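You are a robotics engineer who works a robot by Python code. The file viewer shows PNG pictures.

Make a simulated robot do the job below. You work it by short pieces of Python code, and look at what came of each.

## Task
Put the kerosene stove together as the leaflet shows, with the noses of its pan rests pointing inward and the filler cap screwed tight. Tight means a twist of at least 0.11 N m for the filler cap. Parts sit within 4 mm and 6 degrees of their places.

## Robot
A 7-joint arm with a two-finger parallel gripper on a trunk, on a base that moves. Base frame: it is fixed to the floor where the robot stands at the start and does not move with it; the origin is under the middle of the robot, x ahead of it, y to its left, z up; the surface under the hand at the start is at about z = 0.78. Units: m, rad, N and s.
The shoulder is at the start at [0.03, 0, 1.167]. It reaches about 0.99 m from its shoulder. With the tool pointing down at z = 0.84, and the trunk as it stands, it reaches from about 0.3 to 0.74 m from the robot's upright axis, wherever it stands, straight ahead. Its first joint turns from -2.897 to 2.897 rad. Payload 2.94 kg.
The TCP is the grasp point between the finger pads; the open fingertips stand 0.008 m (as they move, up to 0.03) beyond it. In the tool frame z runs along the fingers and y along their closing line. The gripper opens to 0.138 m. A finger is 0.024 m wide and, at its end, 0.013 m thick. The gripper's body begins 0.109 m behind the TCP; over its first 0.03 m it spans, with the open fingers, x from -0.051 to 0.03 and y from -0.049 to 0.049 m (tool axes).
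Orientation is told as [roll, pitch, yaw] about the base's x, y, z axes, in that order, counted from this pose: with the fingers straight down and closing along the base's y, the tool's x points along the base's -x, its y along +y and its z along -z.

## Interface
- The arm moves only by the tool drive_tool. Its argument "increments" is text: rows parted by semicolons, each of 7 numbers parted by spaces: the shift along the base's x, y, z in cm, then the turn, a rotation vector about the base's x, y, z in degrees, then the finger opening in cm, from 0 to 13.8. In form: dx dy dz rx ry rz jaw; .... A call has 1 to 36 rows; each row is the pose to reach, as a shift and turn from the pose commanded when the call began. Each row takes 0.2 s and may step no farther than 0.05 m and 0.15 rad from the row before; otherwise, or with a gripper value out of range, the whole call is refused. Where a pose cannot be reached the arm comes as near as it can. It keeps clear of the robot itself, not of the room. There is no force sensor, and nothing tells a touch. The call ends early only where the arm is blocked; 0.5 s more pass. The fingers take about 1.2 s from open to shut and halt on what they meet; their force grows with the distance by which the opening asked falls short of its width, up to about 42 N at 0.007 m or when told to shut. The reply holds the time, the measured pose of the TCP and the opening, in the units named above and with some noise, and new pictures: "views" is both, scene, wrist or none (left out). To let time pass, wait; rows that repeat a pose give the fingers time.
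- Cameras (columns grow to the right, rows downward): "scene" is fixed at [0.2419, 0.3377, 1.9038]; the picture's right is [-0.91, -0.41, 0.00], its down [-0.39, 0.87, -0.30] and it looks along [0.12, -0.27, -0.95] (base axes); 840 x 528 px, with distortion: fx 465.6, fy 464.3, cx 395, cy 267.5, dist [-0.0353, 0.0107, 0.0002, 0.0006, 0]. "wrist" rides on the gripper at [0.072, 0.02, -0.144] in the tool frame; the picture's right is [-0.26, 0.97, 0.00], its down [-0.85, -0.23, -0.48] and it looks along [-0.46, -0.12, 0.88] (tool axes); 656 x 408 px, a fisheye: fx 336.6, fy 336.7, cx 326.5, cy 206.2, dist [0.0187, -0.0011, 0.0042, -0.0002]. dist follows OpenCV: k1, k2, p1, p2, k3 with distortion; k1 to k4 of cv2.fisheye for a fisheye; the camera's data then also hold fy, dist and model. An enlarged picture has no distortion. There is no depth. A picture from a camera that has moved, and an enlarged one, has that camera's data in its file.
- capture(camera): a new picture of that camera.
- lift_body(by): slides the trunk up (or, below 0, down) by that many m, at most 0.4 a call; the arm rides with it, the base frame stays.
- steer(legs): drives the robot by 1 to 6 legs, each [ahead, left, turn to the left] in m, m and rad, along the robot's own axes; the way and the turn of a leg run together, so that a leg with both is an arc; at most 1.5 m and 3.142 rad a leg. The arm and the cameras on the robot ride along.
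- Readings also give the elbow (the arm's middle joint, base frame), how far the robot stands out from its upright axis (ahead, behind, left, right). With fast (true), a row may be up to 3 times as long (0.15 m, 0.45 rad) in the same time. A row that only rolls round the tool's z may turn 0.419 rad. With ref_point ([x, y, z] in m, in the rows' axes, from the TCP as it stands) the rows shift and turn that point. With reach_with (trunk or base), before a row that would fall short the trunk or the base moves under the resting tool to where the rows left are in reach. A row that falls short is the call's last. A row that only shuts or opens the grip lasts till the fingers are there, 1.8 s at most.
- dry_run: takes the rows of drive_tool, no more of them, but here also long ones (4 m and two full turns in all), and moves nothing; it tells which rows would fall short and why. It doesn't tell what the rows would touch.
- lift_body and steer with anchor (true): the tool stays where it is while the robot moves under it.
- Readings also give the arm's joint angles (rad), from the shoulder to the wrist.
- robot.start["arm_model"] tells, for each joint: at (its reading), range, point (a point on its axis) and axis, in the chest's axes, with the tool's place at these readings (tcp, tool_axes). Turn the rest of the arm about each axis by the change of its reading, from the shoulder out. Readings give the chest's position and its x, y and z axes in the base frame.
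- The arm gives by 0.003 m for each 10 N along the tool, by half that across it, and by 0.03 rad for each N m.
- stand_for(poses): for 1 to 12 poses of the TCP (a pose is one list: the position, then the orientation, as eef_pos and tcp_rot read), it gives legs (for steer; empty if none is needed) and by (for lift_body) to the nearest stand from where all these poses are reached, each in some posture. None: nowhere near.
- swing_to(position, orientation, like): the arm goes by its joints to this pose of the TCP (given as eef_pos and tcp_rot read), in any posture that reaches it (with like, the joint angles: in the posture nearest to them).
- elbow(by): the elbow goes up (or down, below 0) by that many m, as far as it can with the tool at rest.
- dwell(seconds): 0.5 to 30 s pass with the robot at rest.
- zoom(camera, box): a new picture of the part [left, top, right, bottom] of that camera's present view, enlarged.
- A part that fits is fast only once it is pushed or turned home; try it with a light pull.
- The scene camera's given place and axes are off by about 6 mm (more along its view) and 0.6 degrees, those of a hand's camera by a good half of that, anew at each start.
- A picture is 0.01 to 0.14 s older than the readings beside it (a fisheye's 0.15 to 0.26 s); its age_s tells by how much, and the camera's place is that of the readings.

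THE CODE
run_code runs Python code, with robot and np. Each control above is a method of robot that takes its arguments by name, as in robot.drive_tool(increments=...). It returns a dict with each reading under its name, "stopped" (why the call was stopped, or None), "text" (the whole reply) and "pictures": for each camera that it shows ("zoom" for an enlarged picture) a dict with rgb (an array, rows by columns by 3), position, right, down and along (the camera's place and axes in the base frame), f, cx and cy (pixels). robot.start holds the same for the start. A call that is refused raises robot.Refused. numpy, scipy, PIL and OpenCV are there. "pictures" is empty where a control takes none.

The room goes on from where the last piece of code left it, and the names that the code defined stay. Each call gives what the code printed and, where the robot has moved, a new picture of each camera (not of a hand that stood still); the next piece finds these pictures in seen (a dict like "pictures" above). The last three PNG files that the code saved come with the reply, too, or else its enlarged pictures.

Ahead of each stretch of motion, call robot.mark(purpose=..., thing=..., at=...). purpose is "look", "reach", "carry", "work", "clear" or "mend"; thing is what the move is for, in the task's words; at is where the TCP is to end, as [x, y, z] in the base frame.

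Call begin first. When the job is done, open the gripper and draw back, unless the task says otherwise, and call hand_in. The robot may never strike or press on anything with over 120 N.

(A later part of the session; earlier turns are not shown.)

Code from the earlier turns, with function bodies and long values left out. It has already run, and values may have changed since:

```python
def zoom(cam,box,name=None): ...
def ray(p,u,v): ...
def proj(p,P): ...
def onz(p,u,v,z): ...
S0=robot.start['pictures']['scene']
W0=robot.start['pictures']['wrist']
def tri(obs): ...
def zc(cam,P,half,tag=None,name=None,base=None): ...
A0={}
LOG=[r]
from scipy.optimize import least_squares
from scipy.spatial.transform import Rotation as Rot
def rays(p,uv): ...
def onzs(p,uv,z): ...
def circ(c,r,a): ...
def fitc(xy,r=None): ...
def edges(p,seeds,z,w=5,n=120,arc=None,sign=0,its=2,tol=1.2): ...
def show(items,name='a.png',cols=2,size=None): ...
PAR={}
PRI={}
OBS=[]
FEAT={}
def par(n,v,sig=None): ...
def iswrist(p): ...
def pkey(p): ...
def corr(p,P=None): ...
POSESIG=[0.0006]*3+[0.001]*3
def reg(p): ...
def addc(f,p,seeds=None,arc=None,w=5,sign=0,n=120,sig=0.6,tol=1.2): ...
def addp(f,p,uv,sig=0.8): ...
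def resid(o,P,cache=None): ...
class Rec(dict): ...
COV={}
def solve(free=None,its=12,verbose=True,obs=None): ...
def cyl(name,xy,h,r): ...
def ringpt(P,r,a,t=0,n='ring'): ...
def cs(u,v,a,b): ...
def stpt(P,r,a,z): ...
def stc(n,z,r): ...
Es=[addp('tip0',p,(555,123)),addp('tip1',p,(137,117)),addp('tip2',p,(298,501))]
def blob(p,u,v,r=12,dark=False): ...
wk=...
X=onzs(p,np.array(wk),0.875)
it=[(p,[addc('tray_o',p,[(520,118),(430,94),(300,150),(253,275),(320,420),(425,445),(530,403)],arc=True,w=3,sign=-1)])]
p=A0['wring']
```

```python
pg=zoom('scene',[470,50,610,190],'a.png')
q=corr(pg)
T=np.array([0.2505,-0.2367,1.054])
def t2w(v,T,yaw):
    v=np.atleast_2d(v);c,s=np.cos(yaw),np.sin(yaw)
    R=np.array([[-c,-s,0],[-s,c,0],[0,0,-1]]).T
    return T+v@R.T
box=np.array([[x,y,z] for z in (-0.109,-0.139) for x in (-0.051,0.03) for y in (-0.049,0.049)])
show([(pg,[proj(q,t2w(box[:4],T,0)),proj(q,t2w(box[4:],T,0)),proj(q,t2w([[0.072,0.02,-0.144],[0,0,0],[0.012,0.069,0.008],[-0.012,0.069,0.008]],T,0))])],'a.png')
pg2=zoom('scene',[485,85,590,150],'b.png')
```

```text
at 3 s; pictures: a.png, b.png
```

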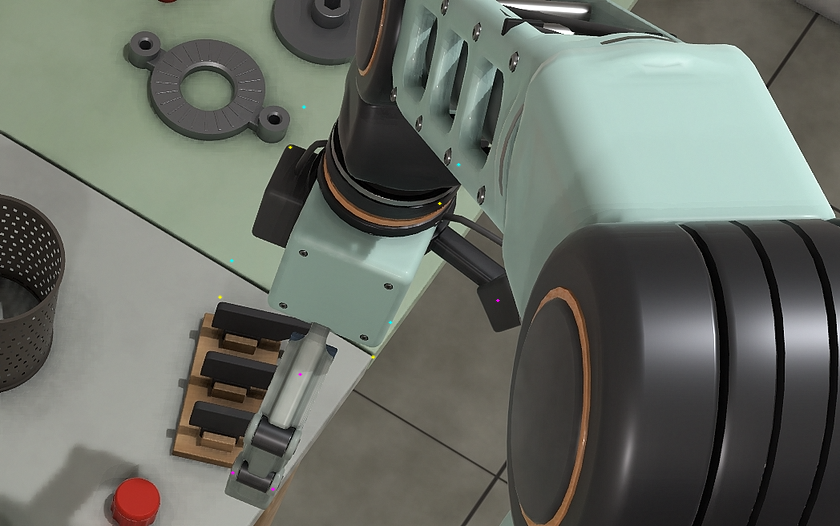

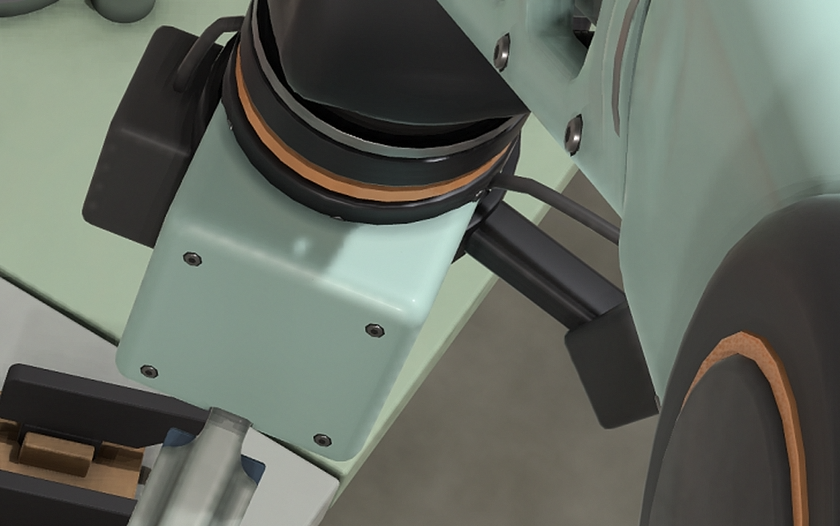

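```python
CMD=dict(p=np.array([0.2503,-0.2366,1.054]),R=Rot.identity(),jaw=0.1377)
HIST=[]
def Ry(yaw): return Rot.from_euler('z',yaw,degrees=True)
CMD['yaw']=0.0
def plan(wps,blend=0.04,vmax=0.045,wmax=8.0,slow=None,acc=0.45):
    """wps: list of (x,y,z,yaw_deg,jaw). returns rows of absolute poses. slow=(dist,speed per row) at the end"""
    W=np.array([np.r_[CMD['p'],CMD['yaw'],CMD['jaw']]]+[list(w) for w in wps],float)
    def ln(a,b): return max(np.linalg.norm(b[:3]-a[:3]),abs(b[3]-a[3])/wmax*vmax,1e-6)
    pts=[W[0]]
    for i in range(1,len(W)-1):
        bl=blend[i-1] if np.iterable(blend) else blend
        l0,l1=ln(W[i-1],W[i]),ln(W[i],W[i+1])
        a=W[i]+(W[i-1]-W[i])*min(bl/l0,0.5 if i>1 else 0.9);b=W[i]+(W[i+1]-W[i])*min(bl/l1,0.5 if i<len(W)-2 else 0.9)
        for t in np.linspace(0,1,15): pts.append((1-t)**2*a+2*t*(1-t)*W[i]+t*t*b)
    pts.append(W[-1]);pts=np.array(pts)
    s=np.r_[0,np.cumsum([ln(pts[i],pts[i+1]) for i in range(len(pts)-1)])];L=s[-1]
    ss=np.linspace(0,L,2001);A=acc*vmax
    v=np.minimum(vmax,np.minimum(np.sqrt(2*A*(ss+1e-5)),np.sqrt(2*A*(L-ss+1e-5))))
    if slow: v=np.minimum(v,np.sqrt(slow[1]**2+2*A*np.maximum(0,L-slow[0]-ss)))
    t=np.r_[0,np.cumsum(np.diff(ss)/((v[1:]+v[:-1])/2))]
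    n=max(1,int(np.ceil(t[-1]-0.05)))
    sk=np.interp(np.arange(1,n+1)*t[-1]/n,t,ss)
    return np.array([[np.interp(x,s,pts[:,j]) for j in range(5)] for x in sk])
def fmt(rows):
    out=[]
    for w in rows:
        d=(np.array(w[:3])-CMD['p'])*100
        dy=w[3]-CMD['yaw']
        out.append('%.3f %.3f %.3f 0 0 %.3f %.2f'%(*d,dy,np.clip(w[4]*100,0,13.8)))
    return '; '.join(out)
def run(rows,views='none',quiet=False):
    rows=np.atleast_2d(rows)
    for k in range(0,len(rows),36):
        ch=rows[k:k+36]
        r=robot.drive_tool(increments=fmt(ch),views=views)
        LOG.append(r)
        CMD['p']=np.array(ch[-1][:3],float);CMD['yaw']=float(ch[-1][3]);CMD['jaw']=float(ch[-1][4])
        HIST.append((r['t'],CMD['p'].copy(),CMD['yaw'],np.array(r['eef_pos']),np.array(r['tcp_rot']),r['gripper_width']))
        if not quiet or r['stopped']:
            print('n',len(ch),'t',r['t'],'eef',r['eef_pos'],'err',np.round((np.array(r['eef_pos'])-CMD['p'])*1000,1),'rot',np.round(np.degrees(r['tcp_rot']),2),'w',r['gripper_width'],'q',r['joint angles'],'chest z',r['chest position'][2])
        if r['stopped']:
            print('STOPPED',r['text']);raise RuntimeError('stopped')
    return r
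def go(wps,**k): return run(plan(wps,**k))
def dry(rows): 
    rows=np.atleast_2d(rows);print(robot.dry_run(increments=fmt(rows[:36]))['text'])
rows=plan([(0.3228,-0.2674,0.95,45,0.08),(0.3228,-0.2674,0.868,60,0.06)],blend=0.06)
print(rows);dry(rows)
robot.mark(purpose='reach',thing='filler cap',at=[0.3228,-0.2674,0.81])
run(rows)
def snap():
    return robot.capture(camera='wrist')['pictures']['wrist']
def zw(P,half=56,b=None):
    b=b or snap()
    return zc('wrist',P,half,base=corr(b))
def zs(P,half=44): return zc('scene',P,half,base=corr(S0))
b=snap();B1=dict(cap=zw(FEAT['cap_top'](PAR)[:3],b=b),ring=zw(PAR['ring'][:3],110,b=b),full=b)
show([(B1['cap'],[]),(B1['ring'],[])])
```

```text
[[ 0.2532 -0.2378  1.0499  1.7889  0.1354]
 [ 0.2615 -0.2413  1.038   6.937   0.1288]
 [ 0.2737 -0.2466  1.0204 14.5443  0.1191]
 [ 0.2862 -0.2518  1.0025 22.2721  0.1091]
 [ 0.2986 -0.2571  0.9847 30.      0.0992]
 [ 0.3106 -0.2622  0.9659 37.7279  0.0893]
 [ 0.3188 -0.2657  0.9398 45.4557  0.0793]
 [ 0.3225 -0.2673  0.9054 53.063   0.0692]
 [ 0.3228 -0.2674  0.8778 58.2111  0.0624]
 [ 0.3228 -0.2674  0.868  60.      0.06  ]]
every row is in reach
n 10 t 5.8 eef [0.3224, -0.2686, 0.8684] err [-0.4 -1.2  0.4] rot [ 0.23  0.   59.93] w 0.0598 q [0.89, 0.651, -0.143, 2.011, 0.182, 0.496, -2.208] chest z 1.1667
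at 6 s; pictures: scene, wrist, a.png
```

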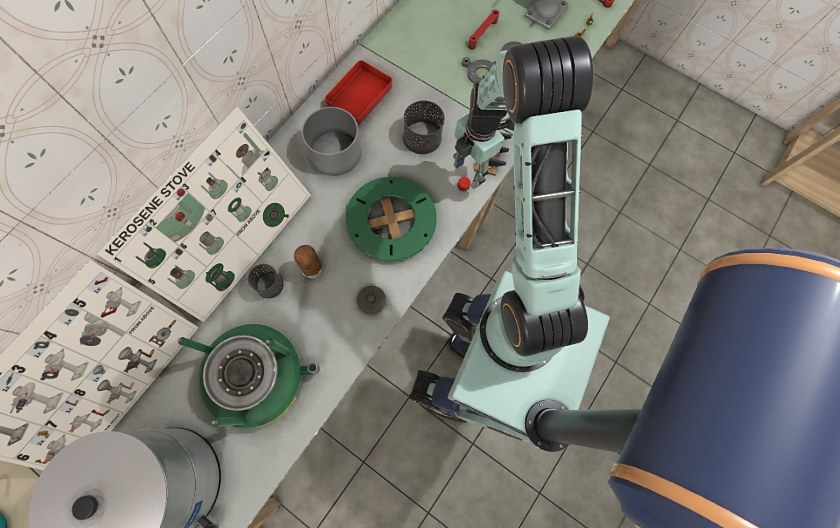

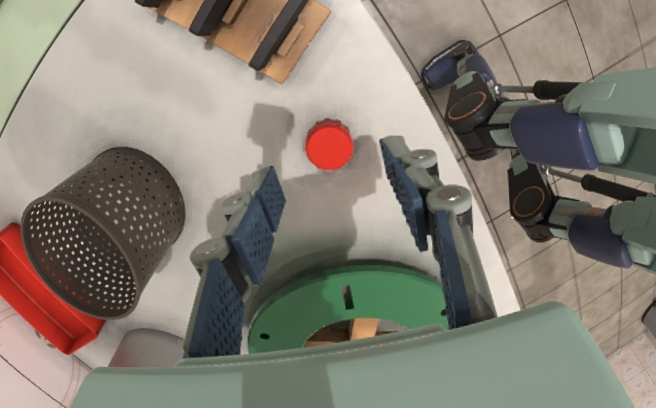

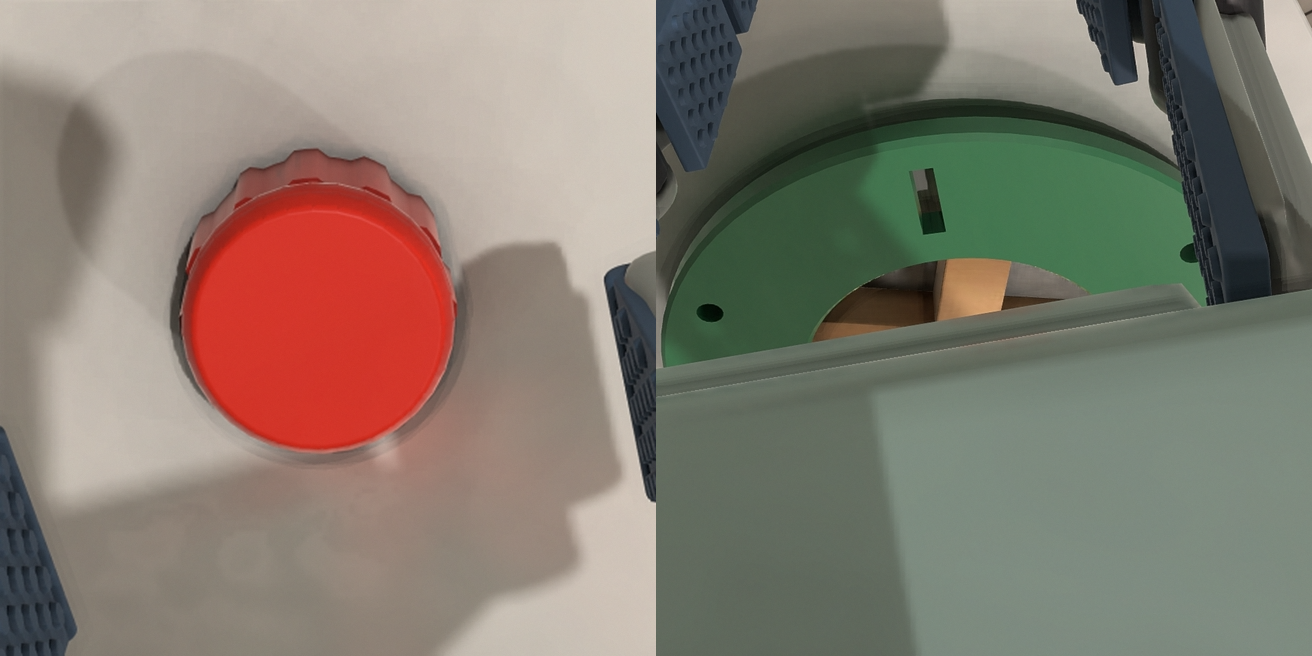

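```python
B1['outer']=zw([0.483,-0.356,0.83],100,b=b)
B1['fl']=zoom('wrist',[200,145,312,257]);B1['fr']=zoom('wrist',[350,125,480,255])
p=B1['cap'];it=[(p,[addc('cap_top',p,[(182,320),(318,182),(455,315),(320,452)],w=4,sig=1.2,tol=2.5)])]
p=B1['ring'];Es=[addc('hole0',p,cs(54,312.5,13,9),w=3,n=40,sign=1)]
for n,uv in dict(slot2_0=(267.5,234.5),slot2_1=(290,232),slot2_2=(253.5,170),slot2_3=(277,168)).items(): Es.append(addp(n,p,uv,1.0))
print([proj(corr(p),FEAT['slot2_%d'%j](PAR)) for j in range(4)])
it.append((p,Es))
p=B1['outer'];q=corr(p);a=np.linspace(0,6.28,40)
it.append((p,[proj(q,circ(FEAT[f](PAR)[:3],FEAT[f](PAR)[3],a)) for f in ('outer_top','outer_bot')]))
show(it,'a.png');show([(B1['fl'],[]),(B1['fr'],[])],'b.png')
```

```text
cap_top 106 [ 0.3216 -0.2696  0.0169] sd 0.14
hole0 40 [ 0.4955 -0.1857  0.0048] sd 0.04
[array([[269.7323, 240.2507]]), array([[292.5764, 237.2868]]), array([[255.9318, 177.587 ]]), array([[279.8437, 174.3049]])]
at 6 s; pictures: a.png, b.png
```

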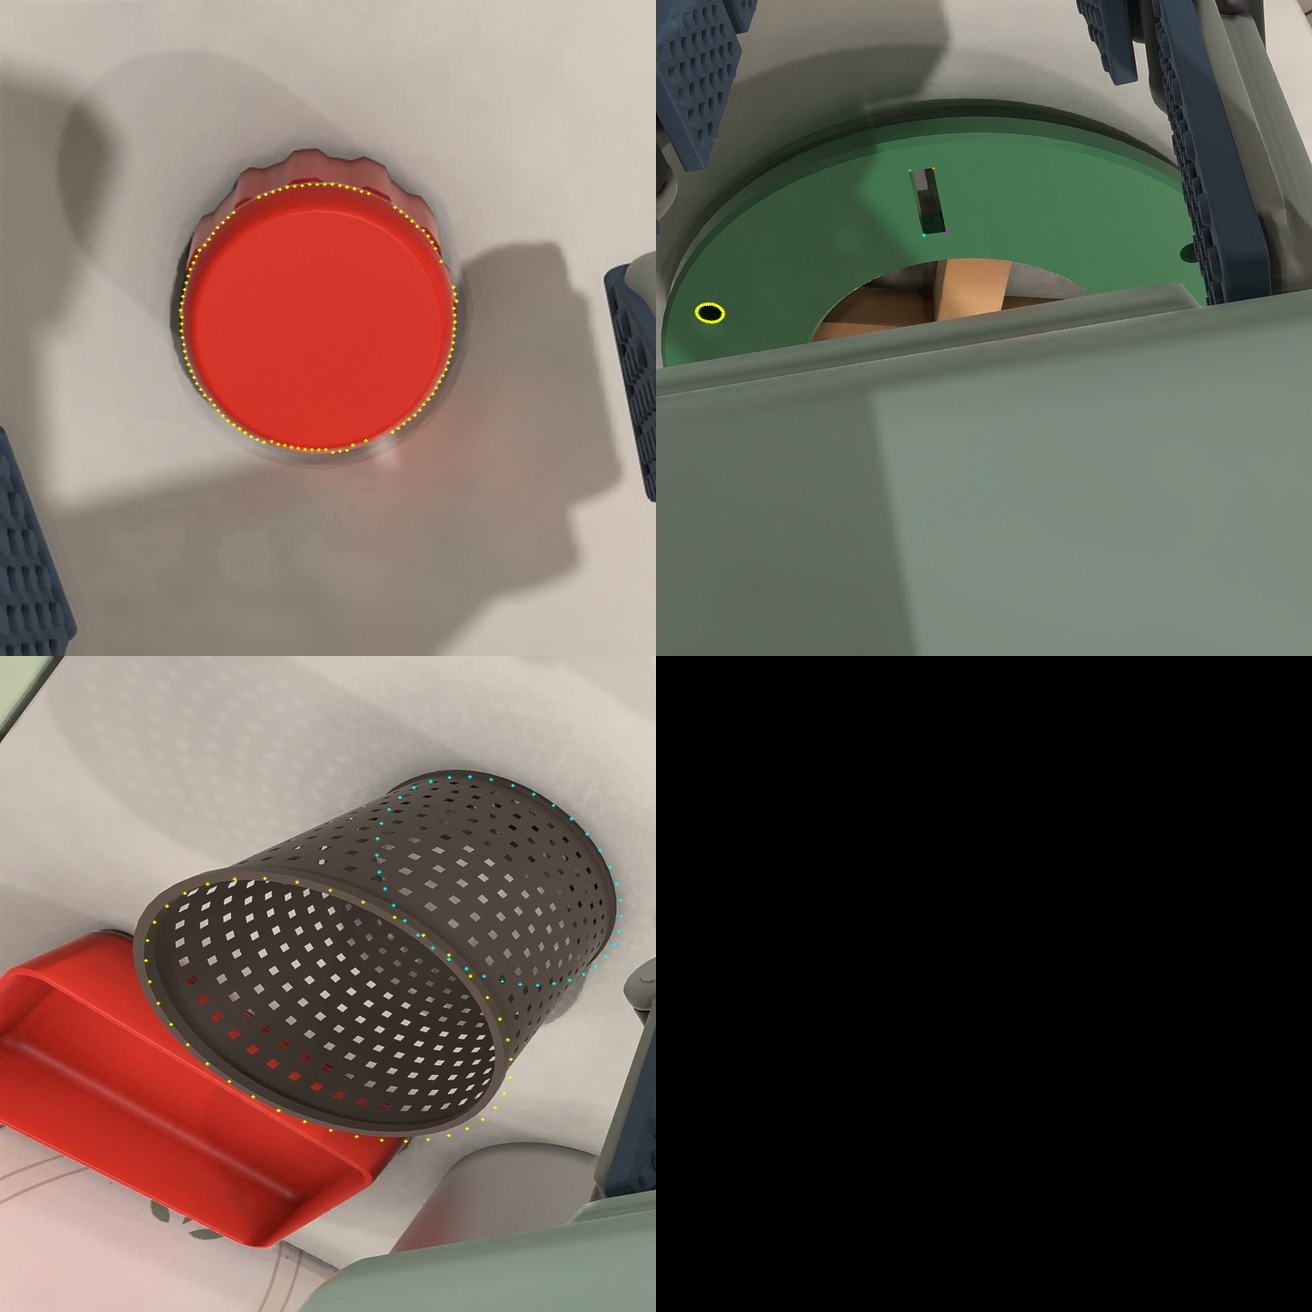

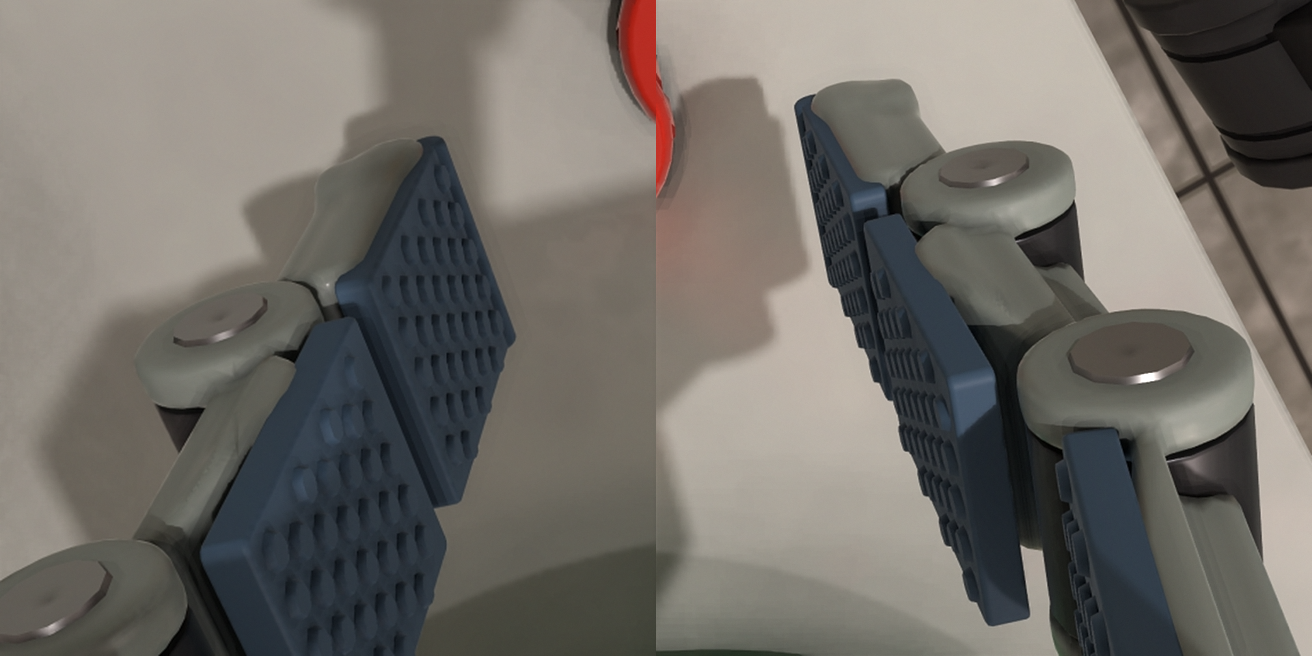

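```python
p=B1['outer'];it=[(p,[addc('outer_top',p,[(232,211),(165,228),(134,285),(170,370),(280,455),(400,480),(470,463),(505,410)],arc=True,w=4,sig=0.8),addc('outer_bot',p,[(400,127),(460,114),(540,140),(600,195),(617,255),(608,290)],arc=True,w=4,sig=0.8)])]
solve()
def Rtool(yaw): return Ry(yaw).as_matrix()@np.diag([-1,1,-1.])
MNT=[]
def addmnt(p):
    R=Rtool(CMD['yaw']);MNT.append((R.T@(p['position']-CMD['p']),R.T@np.array([p['right'],p['down'],p['along']]).T))
MNT.append((Rtool(0).T@(W0['position']-[0.2503,-0.2366,1.054]),Rtool(0).T@np.array([W0['right'],W0['down'],W0['along']]).T))
addmnt(b);print(MNT)
MP=np.array([0.072,0.02,-0.144]);MR=Rot.from_matrix([m[1] for m in MNT]).mean().as_matrix()
def intool(p):
    """picture with the camera pose given in the tool frame (calibrated)"""
    q=dict(p);R=MR@Rot.from_rotvec(PAR['w_r']).as_matrix();q['position']=MP+MR@PAR['w_t'];q['right'],q['down'],q['along']=R.T;return q
def onplane(q,uv,ax,val):
    d=rays(q,np.array(uv,float));o=q['position'];return o+d*((val-o[ax])/d[:,ax])[:,None]
print('left pad corners on y=-0.030',onplane(intool(B1['fl']),[(443,137),(517,342),(352,290),(458,505)],1,-0.0305))
print('tri near tip corners on x=.012',onplane(intool(B1['fl']),[(443,137)],0,0.012),onplane(intool(B1['fr']),[(138,100)],0,0.012))
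print('pin heads',onplane(intool(B1['fl']),[(221,321),(48,599)],0,0.012),onplane(intool(B1['fr']),[(328,164),(476,353)],0,0.012))
show(it)
```

```text
outer_top 113 [ 0.4828 -0.3595  0.0537] sd 0.15
outer_bot 120 [ 0.4826 -0.3596  0.0535] sd 0.07
s_r [-0.0027 -0.0046 -0.0116] +- [1.2 1.8 3.8]
s_t [-0.0005 -0.0064  0.0038] +- [2.7 2.  4.5]
w_r [-0.0024 -0.013  -0.0028] +- [1.4 2.3 3.5]
w_t [-0.0005  0.0003 -0.0006] +- [1.1 1.4 2.1]
tz [0.7779] +- [2.6]
outer [ 0.4841 -0.3591] +- [1.4 1.4]
outer_hr [0.0918 0.0533] +- [0.4 0.2]
inner [0.6579 0.1902] +- [2.3 2.2]
inner_hr [0.0702 0.0343] +- [0.8 0.2]
drum [ 0.6815 -0.2148] +- [1.8 1.8]
drum_hr [0.1065 0.071 ] +- [0.7 0.3]
cap [ 0.3237 -0.27  ] +- [1. 1.]
cap_hr [0.0162 0.0168] +- [0.5 0.1]
lid [0.4094 0.1182] +- [1.6 1.6]
lid_hr [0.0059 0.0365] +- [0.8 0.2]
knob_hr [0.0251 0.008 ] +- [0.8 0.1]
ring [ 0.4554 -0.0949  0.8053 -1.1322] +- [1.2 1.1 2.5 4. ]
ring_g [0.1002 0.0049 0.117  0.06   0.0754 0.1042 0.0039] +- [    0.4     0.1 10000.  10000.      0.3     0.5     0.1]
k0.1797_-0.2186_1.1974_0.2612 [-0.0001 -0.      0.0002 -0.0006  0.0007 -0.0005] +- [0.6 0.6 0.6 0.9 0.9 0.8]
st [ 0.5802  0.4004 -2.1986] +- [2.8 2.7 4.3]
tip [0.1   1.011 0.002] +- [10000.     3. 10000.]
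wick [ 0.0433  0.8924 -0.1027  0.003 ] +- [  0.2   3.4   2.7 995. ]
tray_o [0.8915 0.0791] +- [3.5 0.4]
neck [0.4512 0.3258 0.85  ] +- [ 3.   2.3 10. ]
neck_r [0.0086 0.011 ] +- [    0.1 10000. ]
k0.2702_-0.3213_1.0136_-0.7024 [ 0.0001  0.0001 -0.0001  0.0006 -0.0003  0.0003] +- [0.6 0.6 0.5 0.9 0.9 0.8]
bad [(7, 'knob_top', 1.5)]
[(array([ 0.0706,  0.018 , -0.1434]), array([[-0.2612, -0.8486, -0.46  ],
       [ 0.9653, -0.2295, -0.1247],
       [ 0.0002, -0.4766,  0.8791]])), (array([ 0.073 ,  0.0186, -0.1456]), array([[-0.2652, -0.8483, -0.4584],
       [ 0.9641, -0.2342, -0.1245],
       [-0.0018, -0.4749,  0.88  ]]))]
left pad corners on y=-0.030 [[ 0.0124 -0.0305  0.0332]
 [-0.0118 -0.0305  0.0321]
 [ 0.0158 -0.0305 -0.0088]
 [-0.0086 -0.0305 -0.005 ]]
tri near tip corners on x=.012 [[ 0.012  -0.0308  0.0343]] [[0.012 0.031 0.034]]
pin heads [[ 0.012  -0.0464  0.0007]
 [ 0.012  -0.0479 -0.0405]] [[ 0.012   0.0457  0.0004]
 [ 0.012   0.0466 -0.042 ]]
at 6 s; pictures: a.png
```

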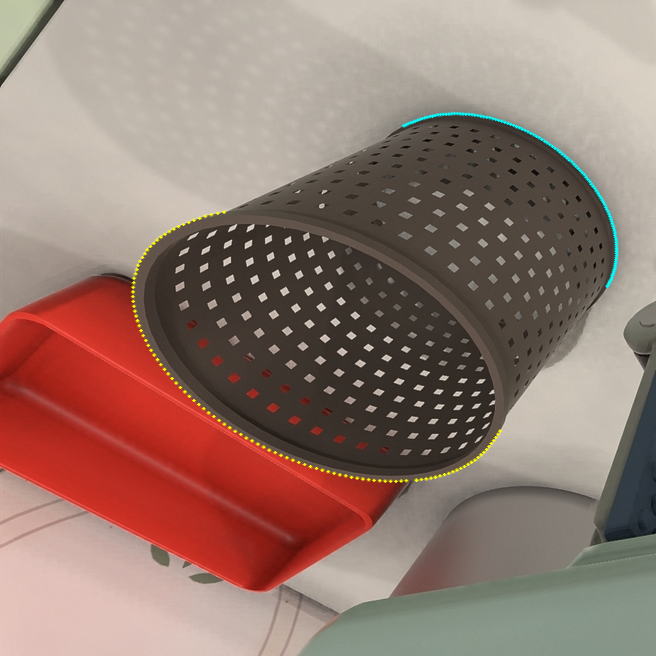

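```python
c=PAR['cap']
robot.mark(purpose='reach',thing='filler cap',at=[c[0],c[1],0.817])
rows=plan([(c[0],c[1],0.845,60,0.052),(c[0],c[1],0.817,60,0.046)],blend=0.02,vmax=0.03)
rows=np.vstack([rows,[c[0],c[1],0.817,60,0.031]])
run(rows)
b=snap();addmnt(b);B2=dict(full=b,cap=zw(FEAT['cap_top'](PAR)[:3],70,b=b),s=zs([c[0],c[1],0.82]))
show([(B2['cap'],[]),(B2['s'],[])])
```

```text
n 5 t 8.1 eef [0.323, -0.2701, 0.8166] err [-0.7 -0.1 -0.4] rot [ 0.11  0.06 59.93] w 0.0329 q [0.92, 0.777, -0.105, 1.986, 0.19, 0.389, -2.217] chest z 1.1667
at 8 s; pictures: scene, wrist, a.png
```

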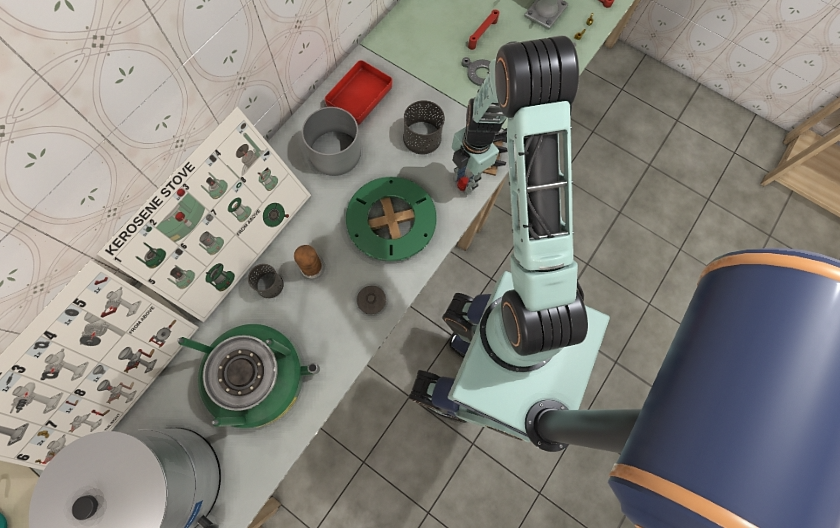

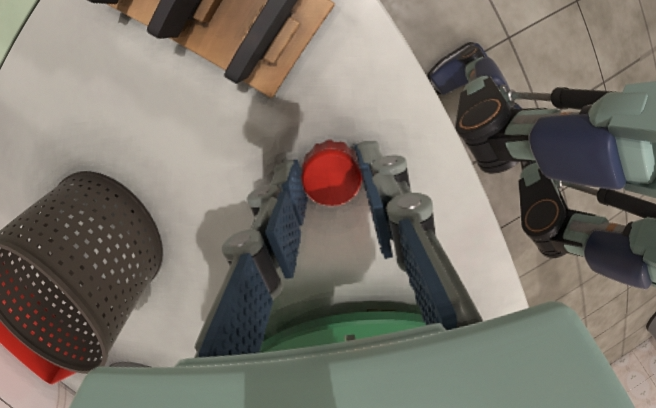

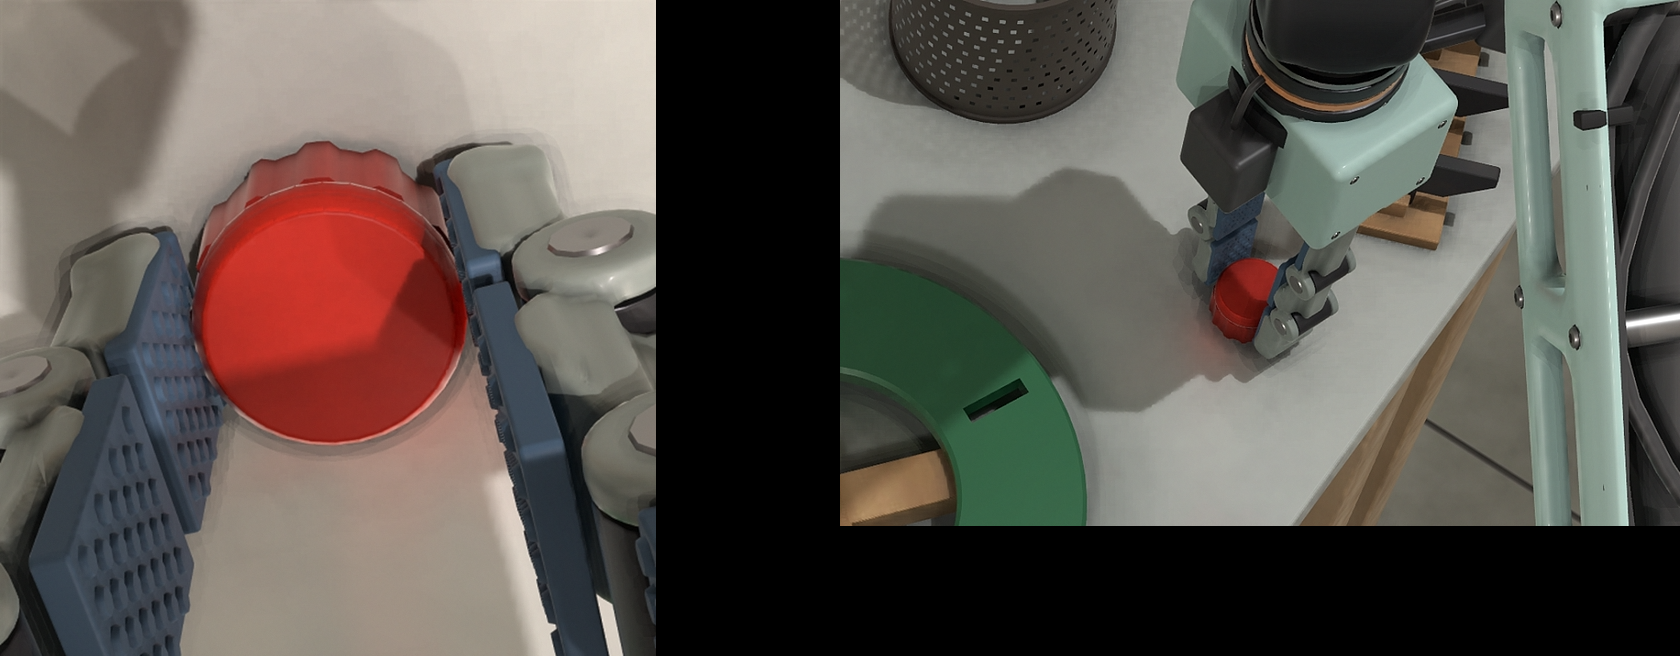

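```python
q=intool(B2['cap'])
# held circle: fit x,y,z with known radius, in the tool frame
def fit_held(p,seeds,z0,r,arc=None,w=4,tol=2.0,sign=0):
    q=intool(p);E,c,sd=edges(q,seeds,z0,w=w,arc=arc,tol=tol,sign=sign)
    def f(x):
        X=onzs(q,E,x[2]);return (np.hypot(X[:,0]-x[0],X[:,1]-x[1])-r)*1000
    s=least_squares(f,[c[0],c[1],z0],loss='cauchy',f_scale=0.2,x_scale=0.001)
    print('held: at z0',c,'with r',s.x,'sd %.2f'%f(s.x).std())
    return E,s.x
E,caph=fit_held(B2['cap'],[(194,310),(328,182),(466,310),(330,442)],0.817-0.7941,0.0168)
def campose(p,yaw,like=None):
    q=dict(like or b);R=Rtool(yaw);t=intool(q)
    q['position']=np.array(p)+R@t['position'];q['right'],q['down'],q['along']=R@t['right'],R@t['down'],R@t['along'];return q
for P,yw in [((0.451,0.326,0.97),150),((0.451,0.326,1.0),150),((0.44,0.28,0.96),145),((0.435,0.25,0.96),140),((0.43,0.335,0.96),150),((0.42,0.30,0.96),145)]:
    q=campose(P,yw);print(P,yw,proj(q,[PAR['neck'],np.r_[PAR['st'][:2],0.89],FEAT['tip0'](PAR),FEAT['tip1'](PAR),FEAT['tip2'](PAR)]).round().tolist())
show([(B2['cap'],[E])])
```

```text
held: at z0 [0.0004 0.0004 0.0166] with r [-0.0005  0.0002  0.0249] sd 0.13
(0.451, 0.326, 0.97) 150 [[331.0, 131.0], [136.0, 104.0], [193.0, 109.0], [-78.0, 37.0], [43.0, 309.0]]
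(0.451, 0.326, 1.0) 150 [[331.0, 122.0], [155.0, 96.0], [220.0, 93.0], [-35.0, 30.0], [67.0, 280.0]]
(0.44, 0.28, 0.96) 145 [[285.0, 168.0], [99.0, 163.0], [99.0, 210.0], [-102.0, 138.0], [36.0, 355.0]]
(0.435, 0.25, 0.96) 140 [[265.0, 195.0], [93.0, 204.0], [83.0, 268.0], [-91.0, 204.0], [52.0, 383.0]]
(0.43, 0.335, 0.96) 150 [[320.0, 108.0], [115.0, 80.0], [147.0, 51.0], [-105.0, 6.0], [11.0, 292.0]]
(0.42, 0.3, 0.96) 145 [[280.0, 135.0], [89.0, 129.0], [74.0, 140.0], [-116.0, 94.0], [15.0, 328.0]]
at 8 s; pictures: a.png
```

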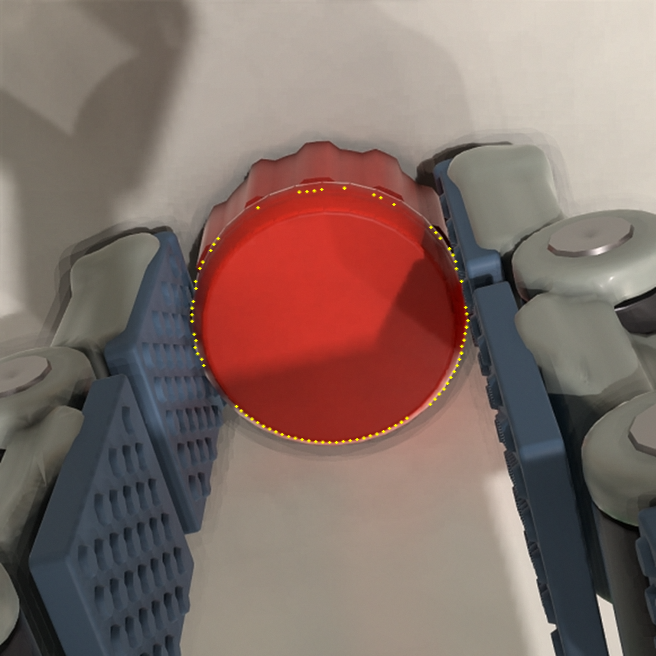

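```python
robot.mark(purpose='carry',thing='filler cap',at=[0.451,0.326,0.875])
rows=plan([(0.3237,-0.27,0.90,62,0.031),(0.385,0.05,0.97,108,0.031),(0.438,0.322,0.968,150,0.031)],blend=[0.06,0.2])
dry(rows);run(rows)
b=snap();addmnt(b)
B3=dict(full=b,neck=zw(PAR['neck'],56,b=b),st=zw(np.r_[PAR['st'][:2],0.89],85,b=b),tip0=zw(FEAT['tip0'](PAR),56,b=b),tip2=zw(FEAT['tip2'](PAR),56,b=b),cap=zoom('wrist',[276,118,388,230]))
B3['s']=zs([0.46,0.325,0.88])
show([(B3[k],[]) for k in ('neck','st','tip0','tip2')],'a.png');show([(B3[k],[]) for k in ('cap','s')],'b.png')
```

```text
every row is in reach
n 18 t 12.2 eef [0.4372, 0.3242, 0.9677] err [-0.8  2.2 -0.3] rot [  0.    -0.11 150.11] w 0.0329 q [-0.23, 0.401, 0.394, 2.08, -0.232, 0.703, -1.845] chest z 1.1663
at 12 s; pictures: scene, wrist, a.png, b.png
```

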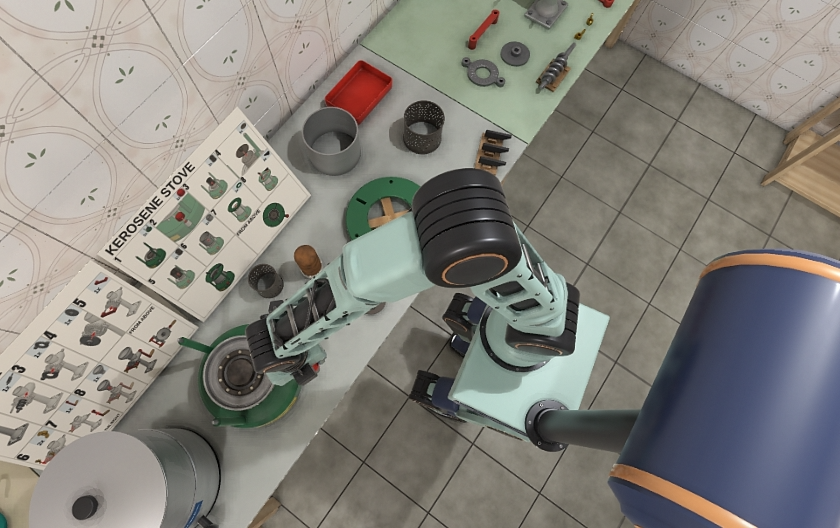

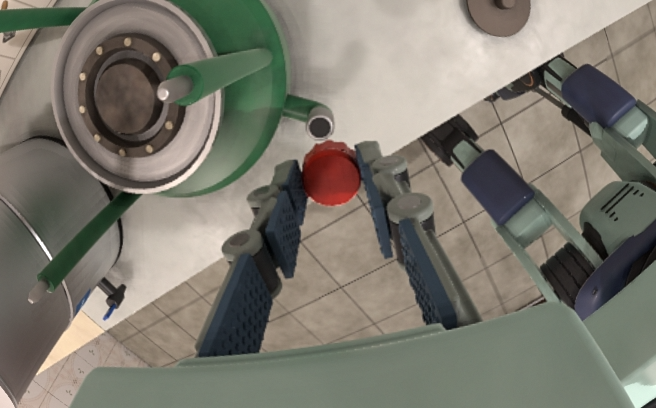

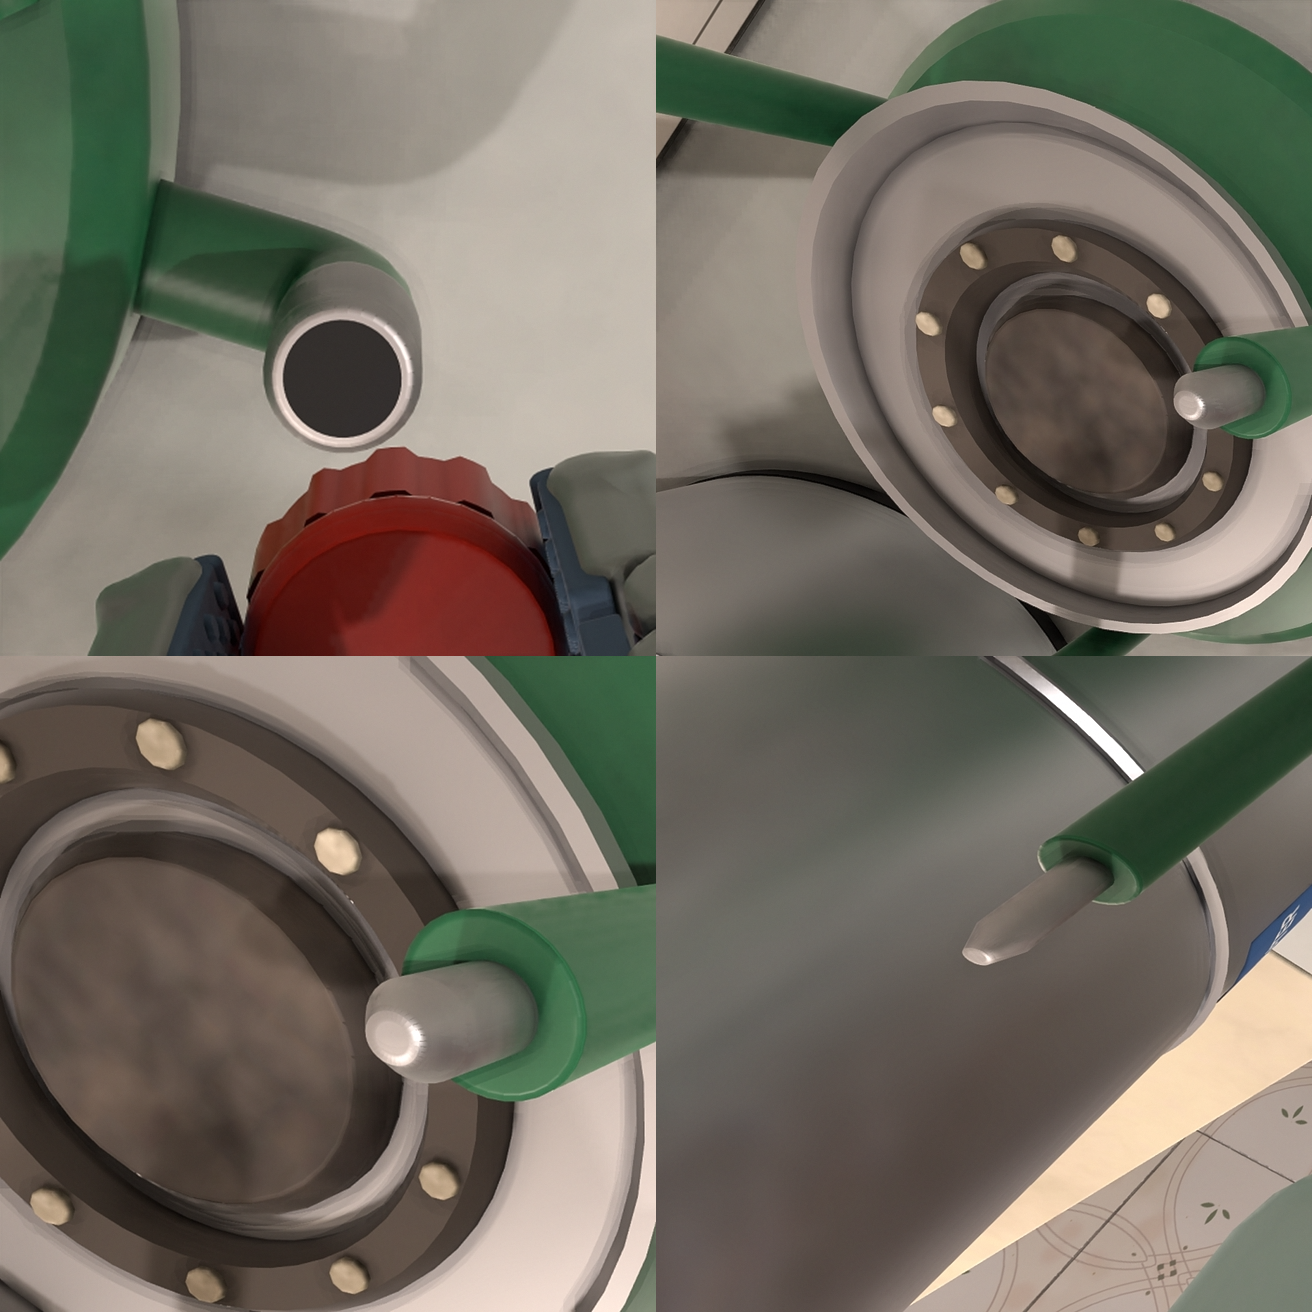

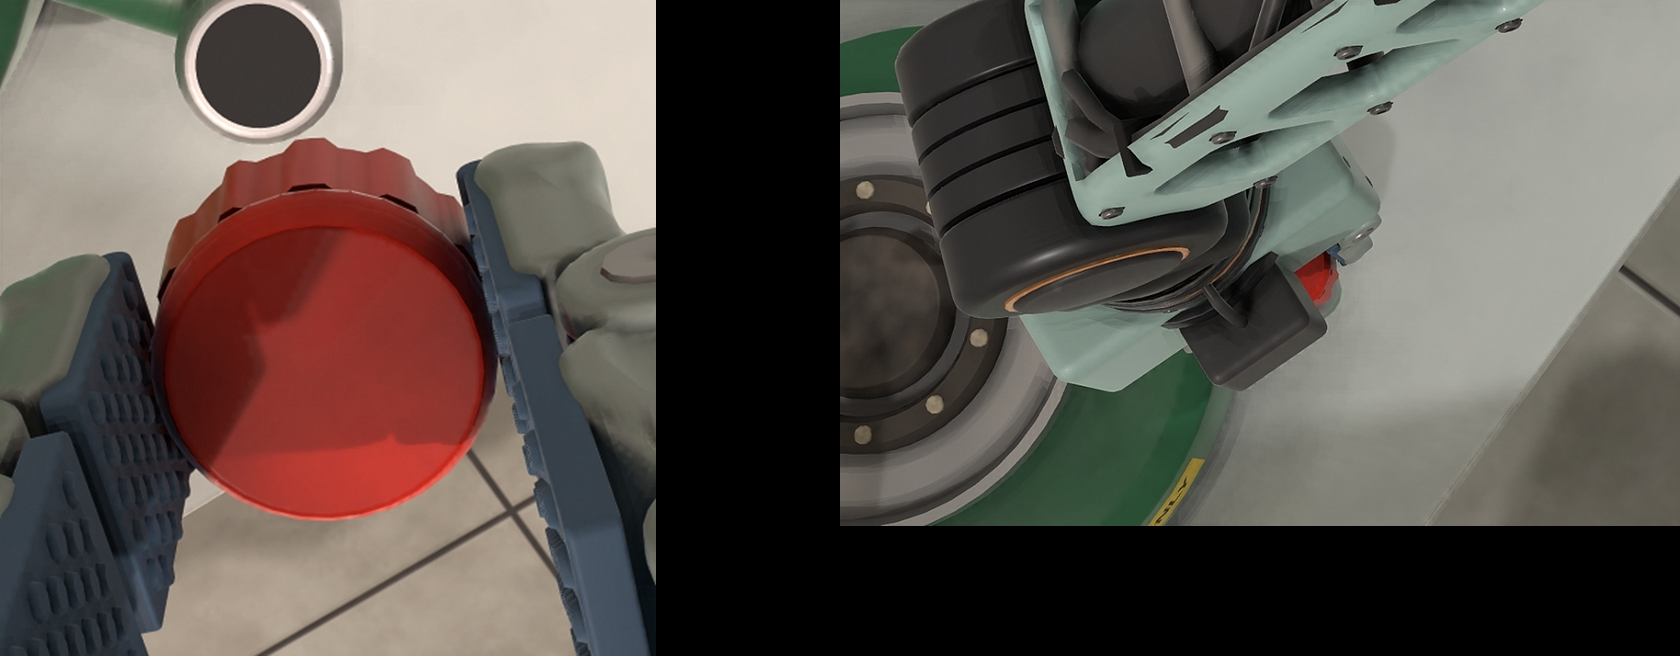

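```python
B3['lid']=zoom('wrist',[440,0,552,112]);A0['rests']=zs([0.275,-0.36,0.81])
p=B3['neck'];it=[(p,[addc('neck_i',p,cs(342,379,59,59),w=3,n=80,sign=1)])]
p=B3['st'];Es=[]
W_=[blob(p,u,v,r=18) for u,v in [(316,255),(407,248),(502,306),(556,481),(507,532),(432,536),(349,495),(288,415),(271,323)]]
pr=np.array([proj(corr(p),FEAT['wick%d'%i](PAR))[0] for i in range(10)]);print(pr.round())
Es=[np.array(W_),pr];it.append((p,Es))
p=B3['tip0'];addp('tip0',p,(396,383),2.0);addp('tip2',B3['tip2'],(321,302),1.5)
Es=[addc('sho0',p,[(410,305),(470,253),(550,285),(586,370),(530,444),(470,432)],arc=True,w=4,sig=1.2,tol=2)];it.append((p,Es))
p=B3['lid'];it.append((p,[]))
show(it);show([(A0['rests'],[])],'b.png')
```

```text
neck_i 80 [0.4469 0.3279 0.0087] sd 0.02
[[551. 390.]
 [496. 297.]
 [400. 239.]
 [307. 246.]
 [261. 314.]
 [278. 408.]
 [341. 488.]
 [425. 531.]
 [502. 527.]
 [551. 476.]]
sho0 113 [0.5219 0.3227 0.0085] sd 0.07
at 12 s; pictures: a.png, b.png
```

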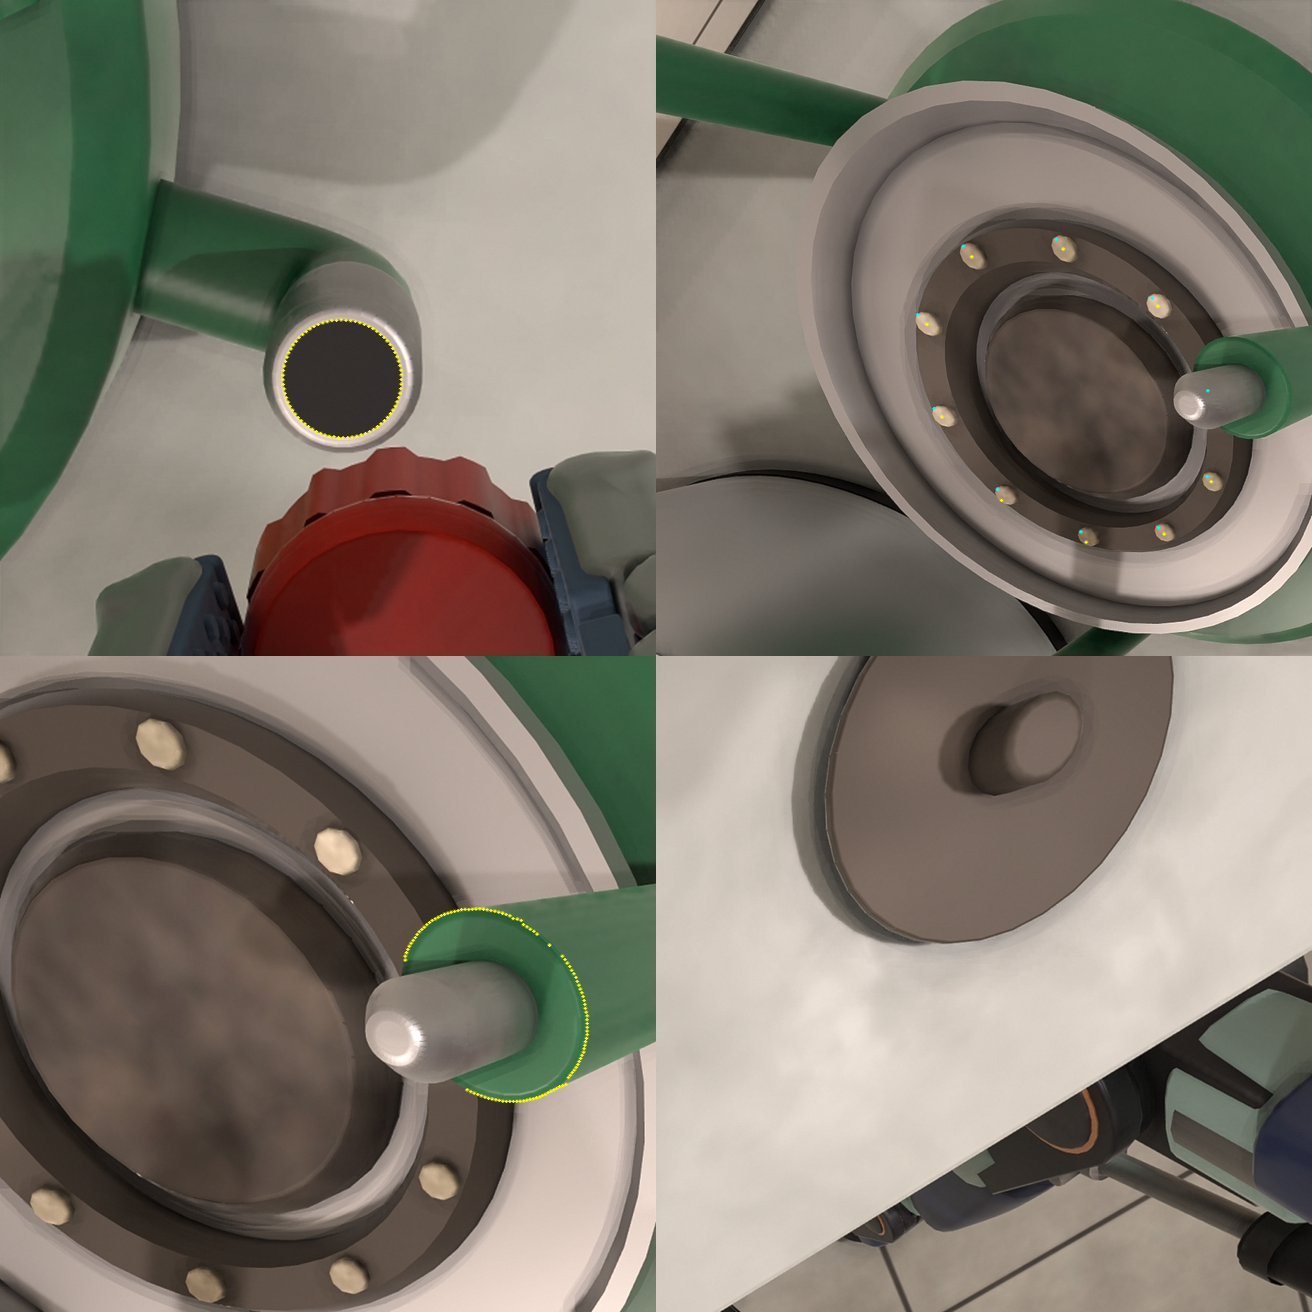

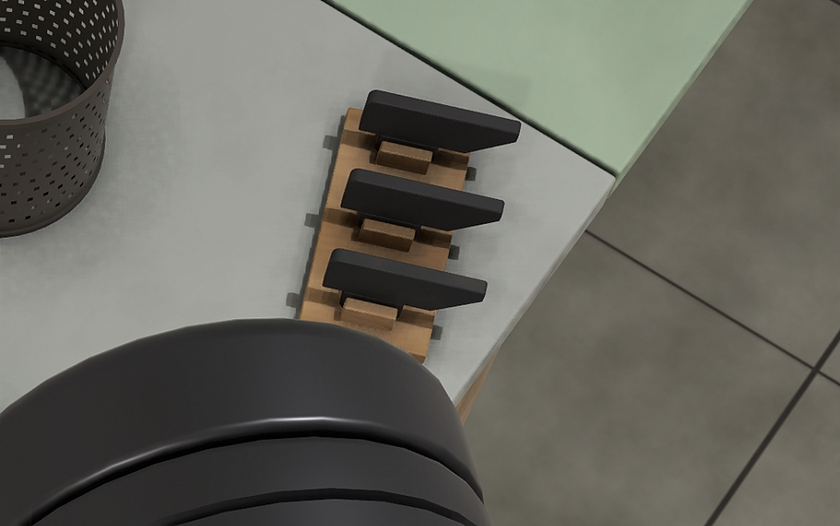

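```python
p=B3['st']
for i,uv in zip([3,2,1,9,8,7,6,5,4],W_):
    if i in (6,7): uv={6:(350,495),7:(432,536)}[i]
    addp('wick%d'%i,p,uv,sig=1.0)
it=[(p,[addc('tray_o',p,[(240,95),(175,165),(155,255),(190,400),(300,545),(480,632),(600,595)],arc=True,w=4,sig=0.8)])]
p=B3['lid'];it.append((p,[addc('lid_top',p,[(516,10),(508,90),(460,190),(380,260),(290,286)],arc=True,w=4,sig=1.0)]))
PRI.pop('neck',None)
solve()
print(np.mean([m[0] for m in MNT],0),np.std([m[0] for m in MNT],0))
print([np.round((h[3]-h[1])*1000,1) for h in HIST])
E,caph=fit_held(B3['cap'],[(153,355),(322,190),(497,355),(330,520)],0.0235,0.0168,tol=2.5)
it.append((B3['cap'],[E]))
show(it)
```

```text
tray_o 51 [0.5743 0.3964 0.0793] sd 0.20
lid_top 120 [0.408  0.1173 0.0362] sd 0.06
s_r [-0.0014 -0.0044 -0.0138] +- [1.1 1.3 2.5]
s_t [-0.     -0.0047  0.004 ] +- [1.5 1.5 3.2]
w_r [-0.0011 -0.0156 -0.0034] +- [1.  1.6 2.3]
w_t [ 0.0002  0.0005 -0.0007] +- [1.  1.4 2.1]
tz [0.778] +- [2.4]
outer [ 0.4841 -0.359 ] +- [1.3 1.3]
outer_hr [0.0919 0.0533] +- [0.3 0.2]
inner [0.6565 0.1907] +- [1.3 1.3]
inner_hr [0.0701 0.0343] +- [0.7 0.1]
drum [ 0.6813 -0.2142] +- [1.5 1.5]
drum_hr [0.1064 0.071 ] +- [0.6 0.2]
cap [ 0.3234 -0.27  ] +- [0.9 1. ]
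cap_hr [0.0166 0.0167] +- [0.5 0.1]
lid [0.4086 0.1179] +- [0.7 0.7]
lid_hr [0.0059 0.0365] +- [0.7 0.1]
knob_hr [0.0252 0.0079] +- [0.7 0.1]
ring [ 0.4549 -0.0948  0.8053 -1.13  ] +- [0.8 0.8 2.4 2.7]
ring_g [0.1003 0.0049 0.117  0.06   0.0754 0.1041 0.0039] +- [    0.3     0.1 10000.  10000.      0.2     0.3     0.1]
k0.1797_-0.2186_1.1974_0.2612 [-0.0002 -0.      0.0005 -0.0004  0.0002  0.001 ] +- [0.6 0.6 0.4 0.8 0.9 0.8]
st [ 0.5786  0.4008 -2.1925] +- [1.4 1.4 2.8]
tip [0.1    1.0104 0.002 ] +- [10000.      2.3 10000. ]
sho [0.9922 0.008 ] +- [2.4 0.1]
wick [ 0.0432  0.8919 -0.1057  0.003 ] +- [  0.1   2.4   1.8 995. ]
tray_o [0.8851 0.0805] +- [2.5 0.3]
neck [0.4485 0.3261 0.857 ] +- [1.1 1.1 2.4]
neck_r [0.0085 0.011 ] +- [    0. 10000.]
k0.2702_-0.3213_1.0136_-0.7024 [ 0.0002  0.0002 -0.0002  0.0008 -0.0002  0.0008] +- [0.5 0.5 0.5 0.9 0.9 0.8]
k0.4912_0.2701_1.1128_-0.7086 [ 0.     -0.0001 -0.0003  0.     -0.0009 -0.0019] +- [0.6 0.6 0.5 0.9 0.9 0.8]
bad [(7, 'knob_top', 2.1), (32, 'tray_o', 2.4), (74, 'tray_o', 2.1)]
[ 0.0721  0.0189 -0.1445] [0.0009 0.001  0.0008]
[array([-0.4, -1.2,  0.4]), array([-0.7, -0.1, -0.4]), array([-0.8,  2.2, -0.3])]
held: at z0 [-0.0001  0.0006  0.0166] with r [-0.0011  0.0003  0.0258] sd 0.13
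at 12 s; pictures: a.png
```

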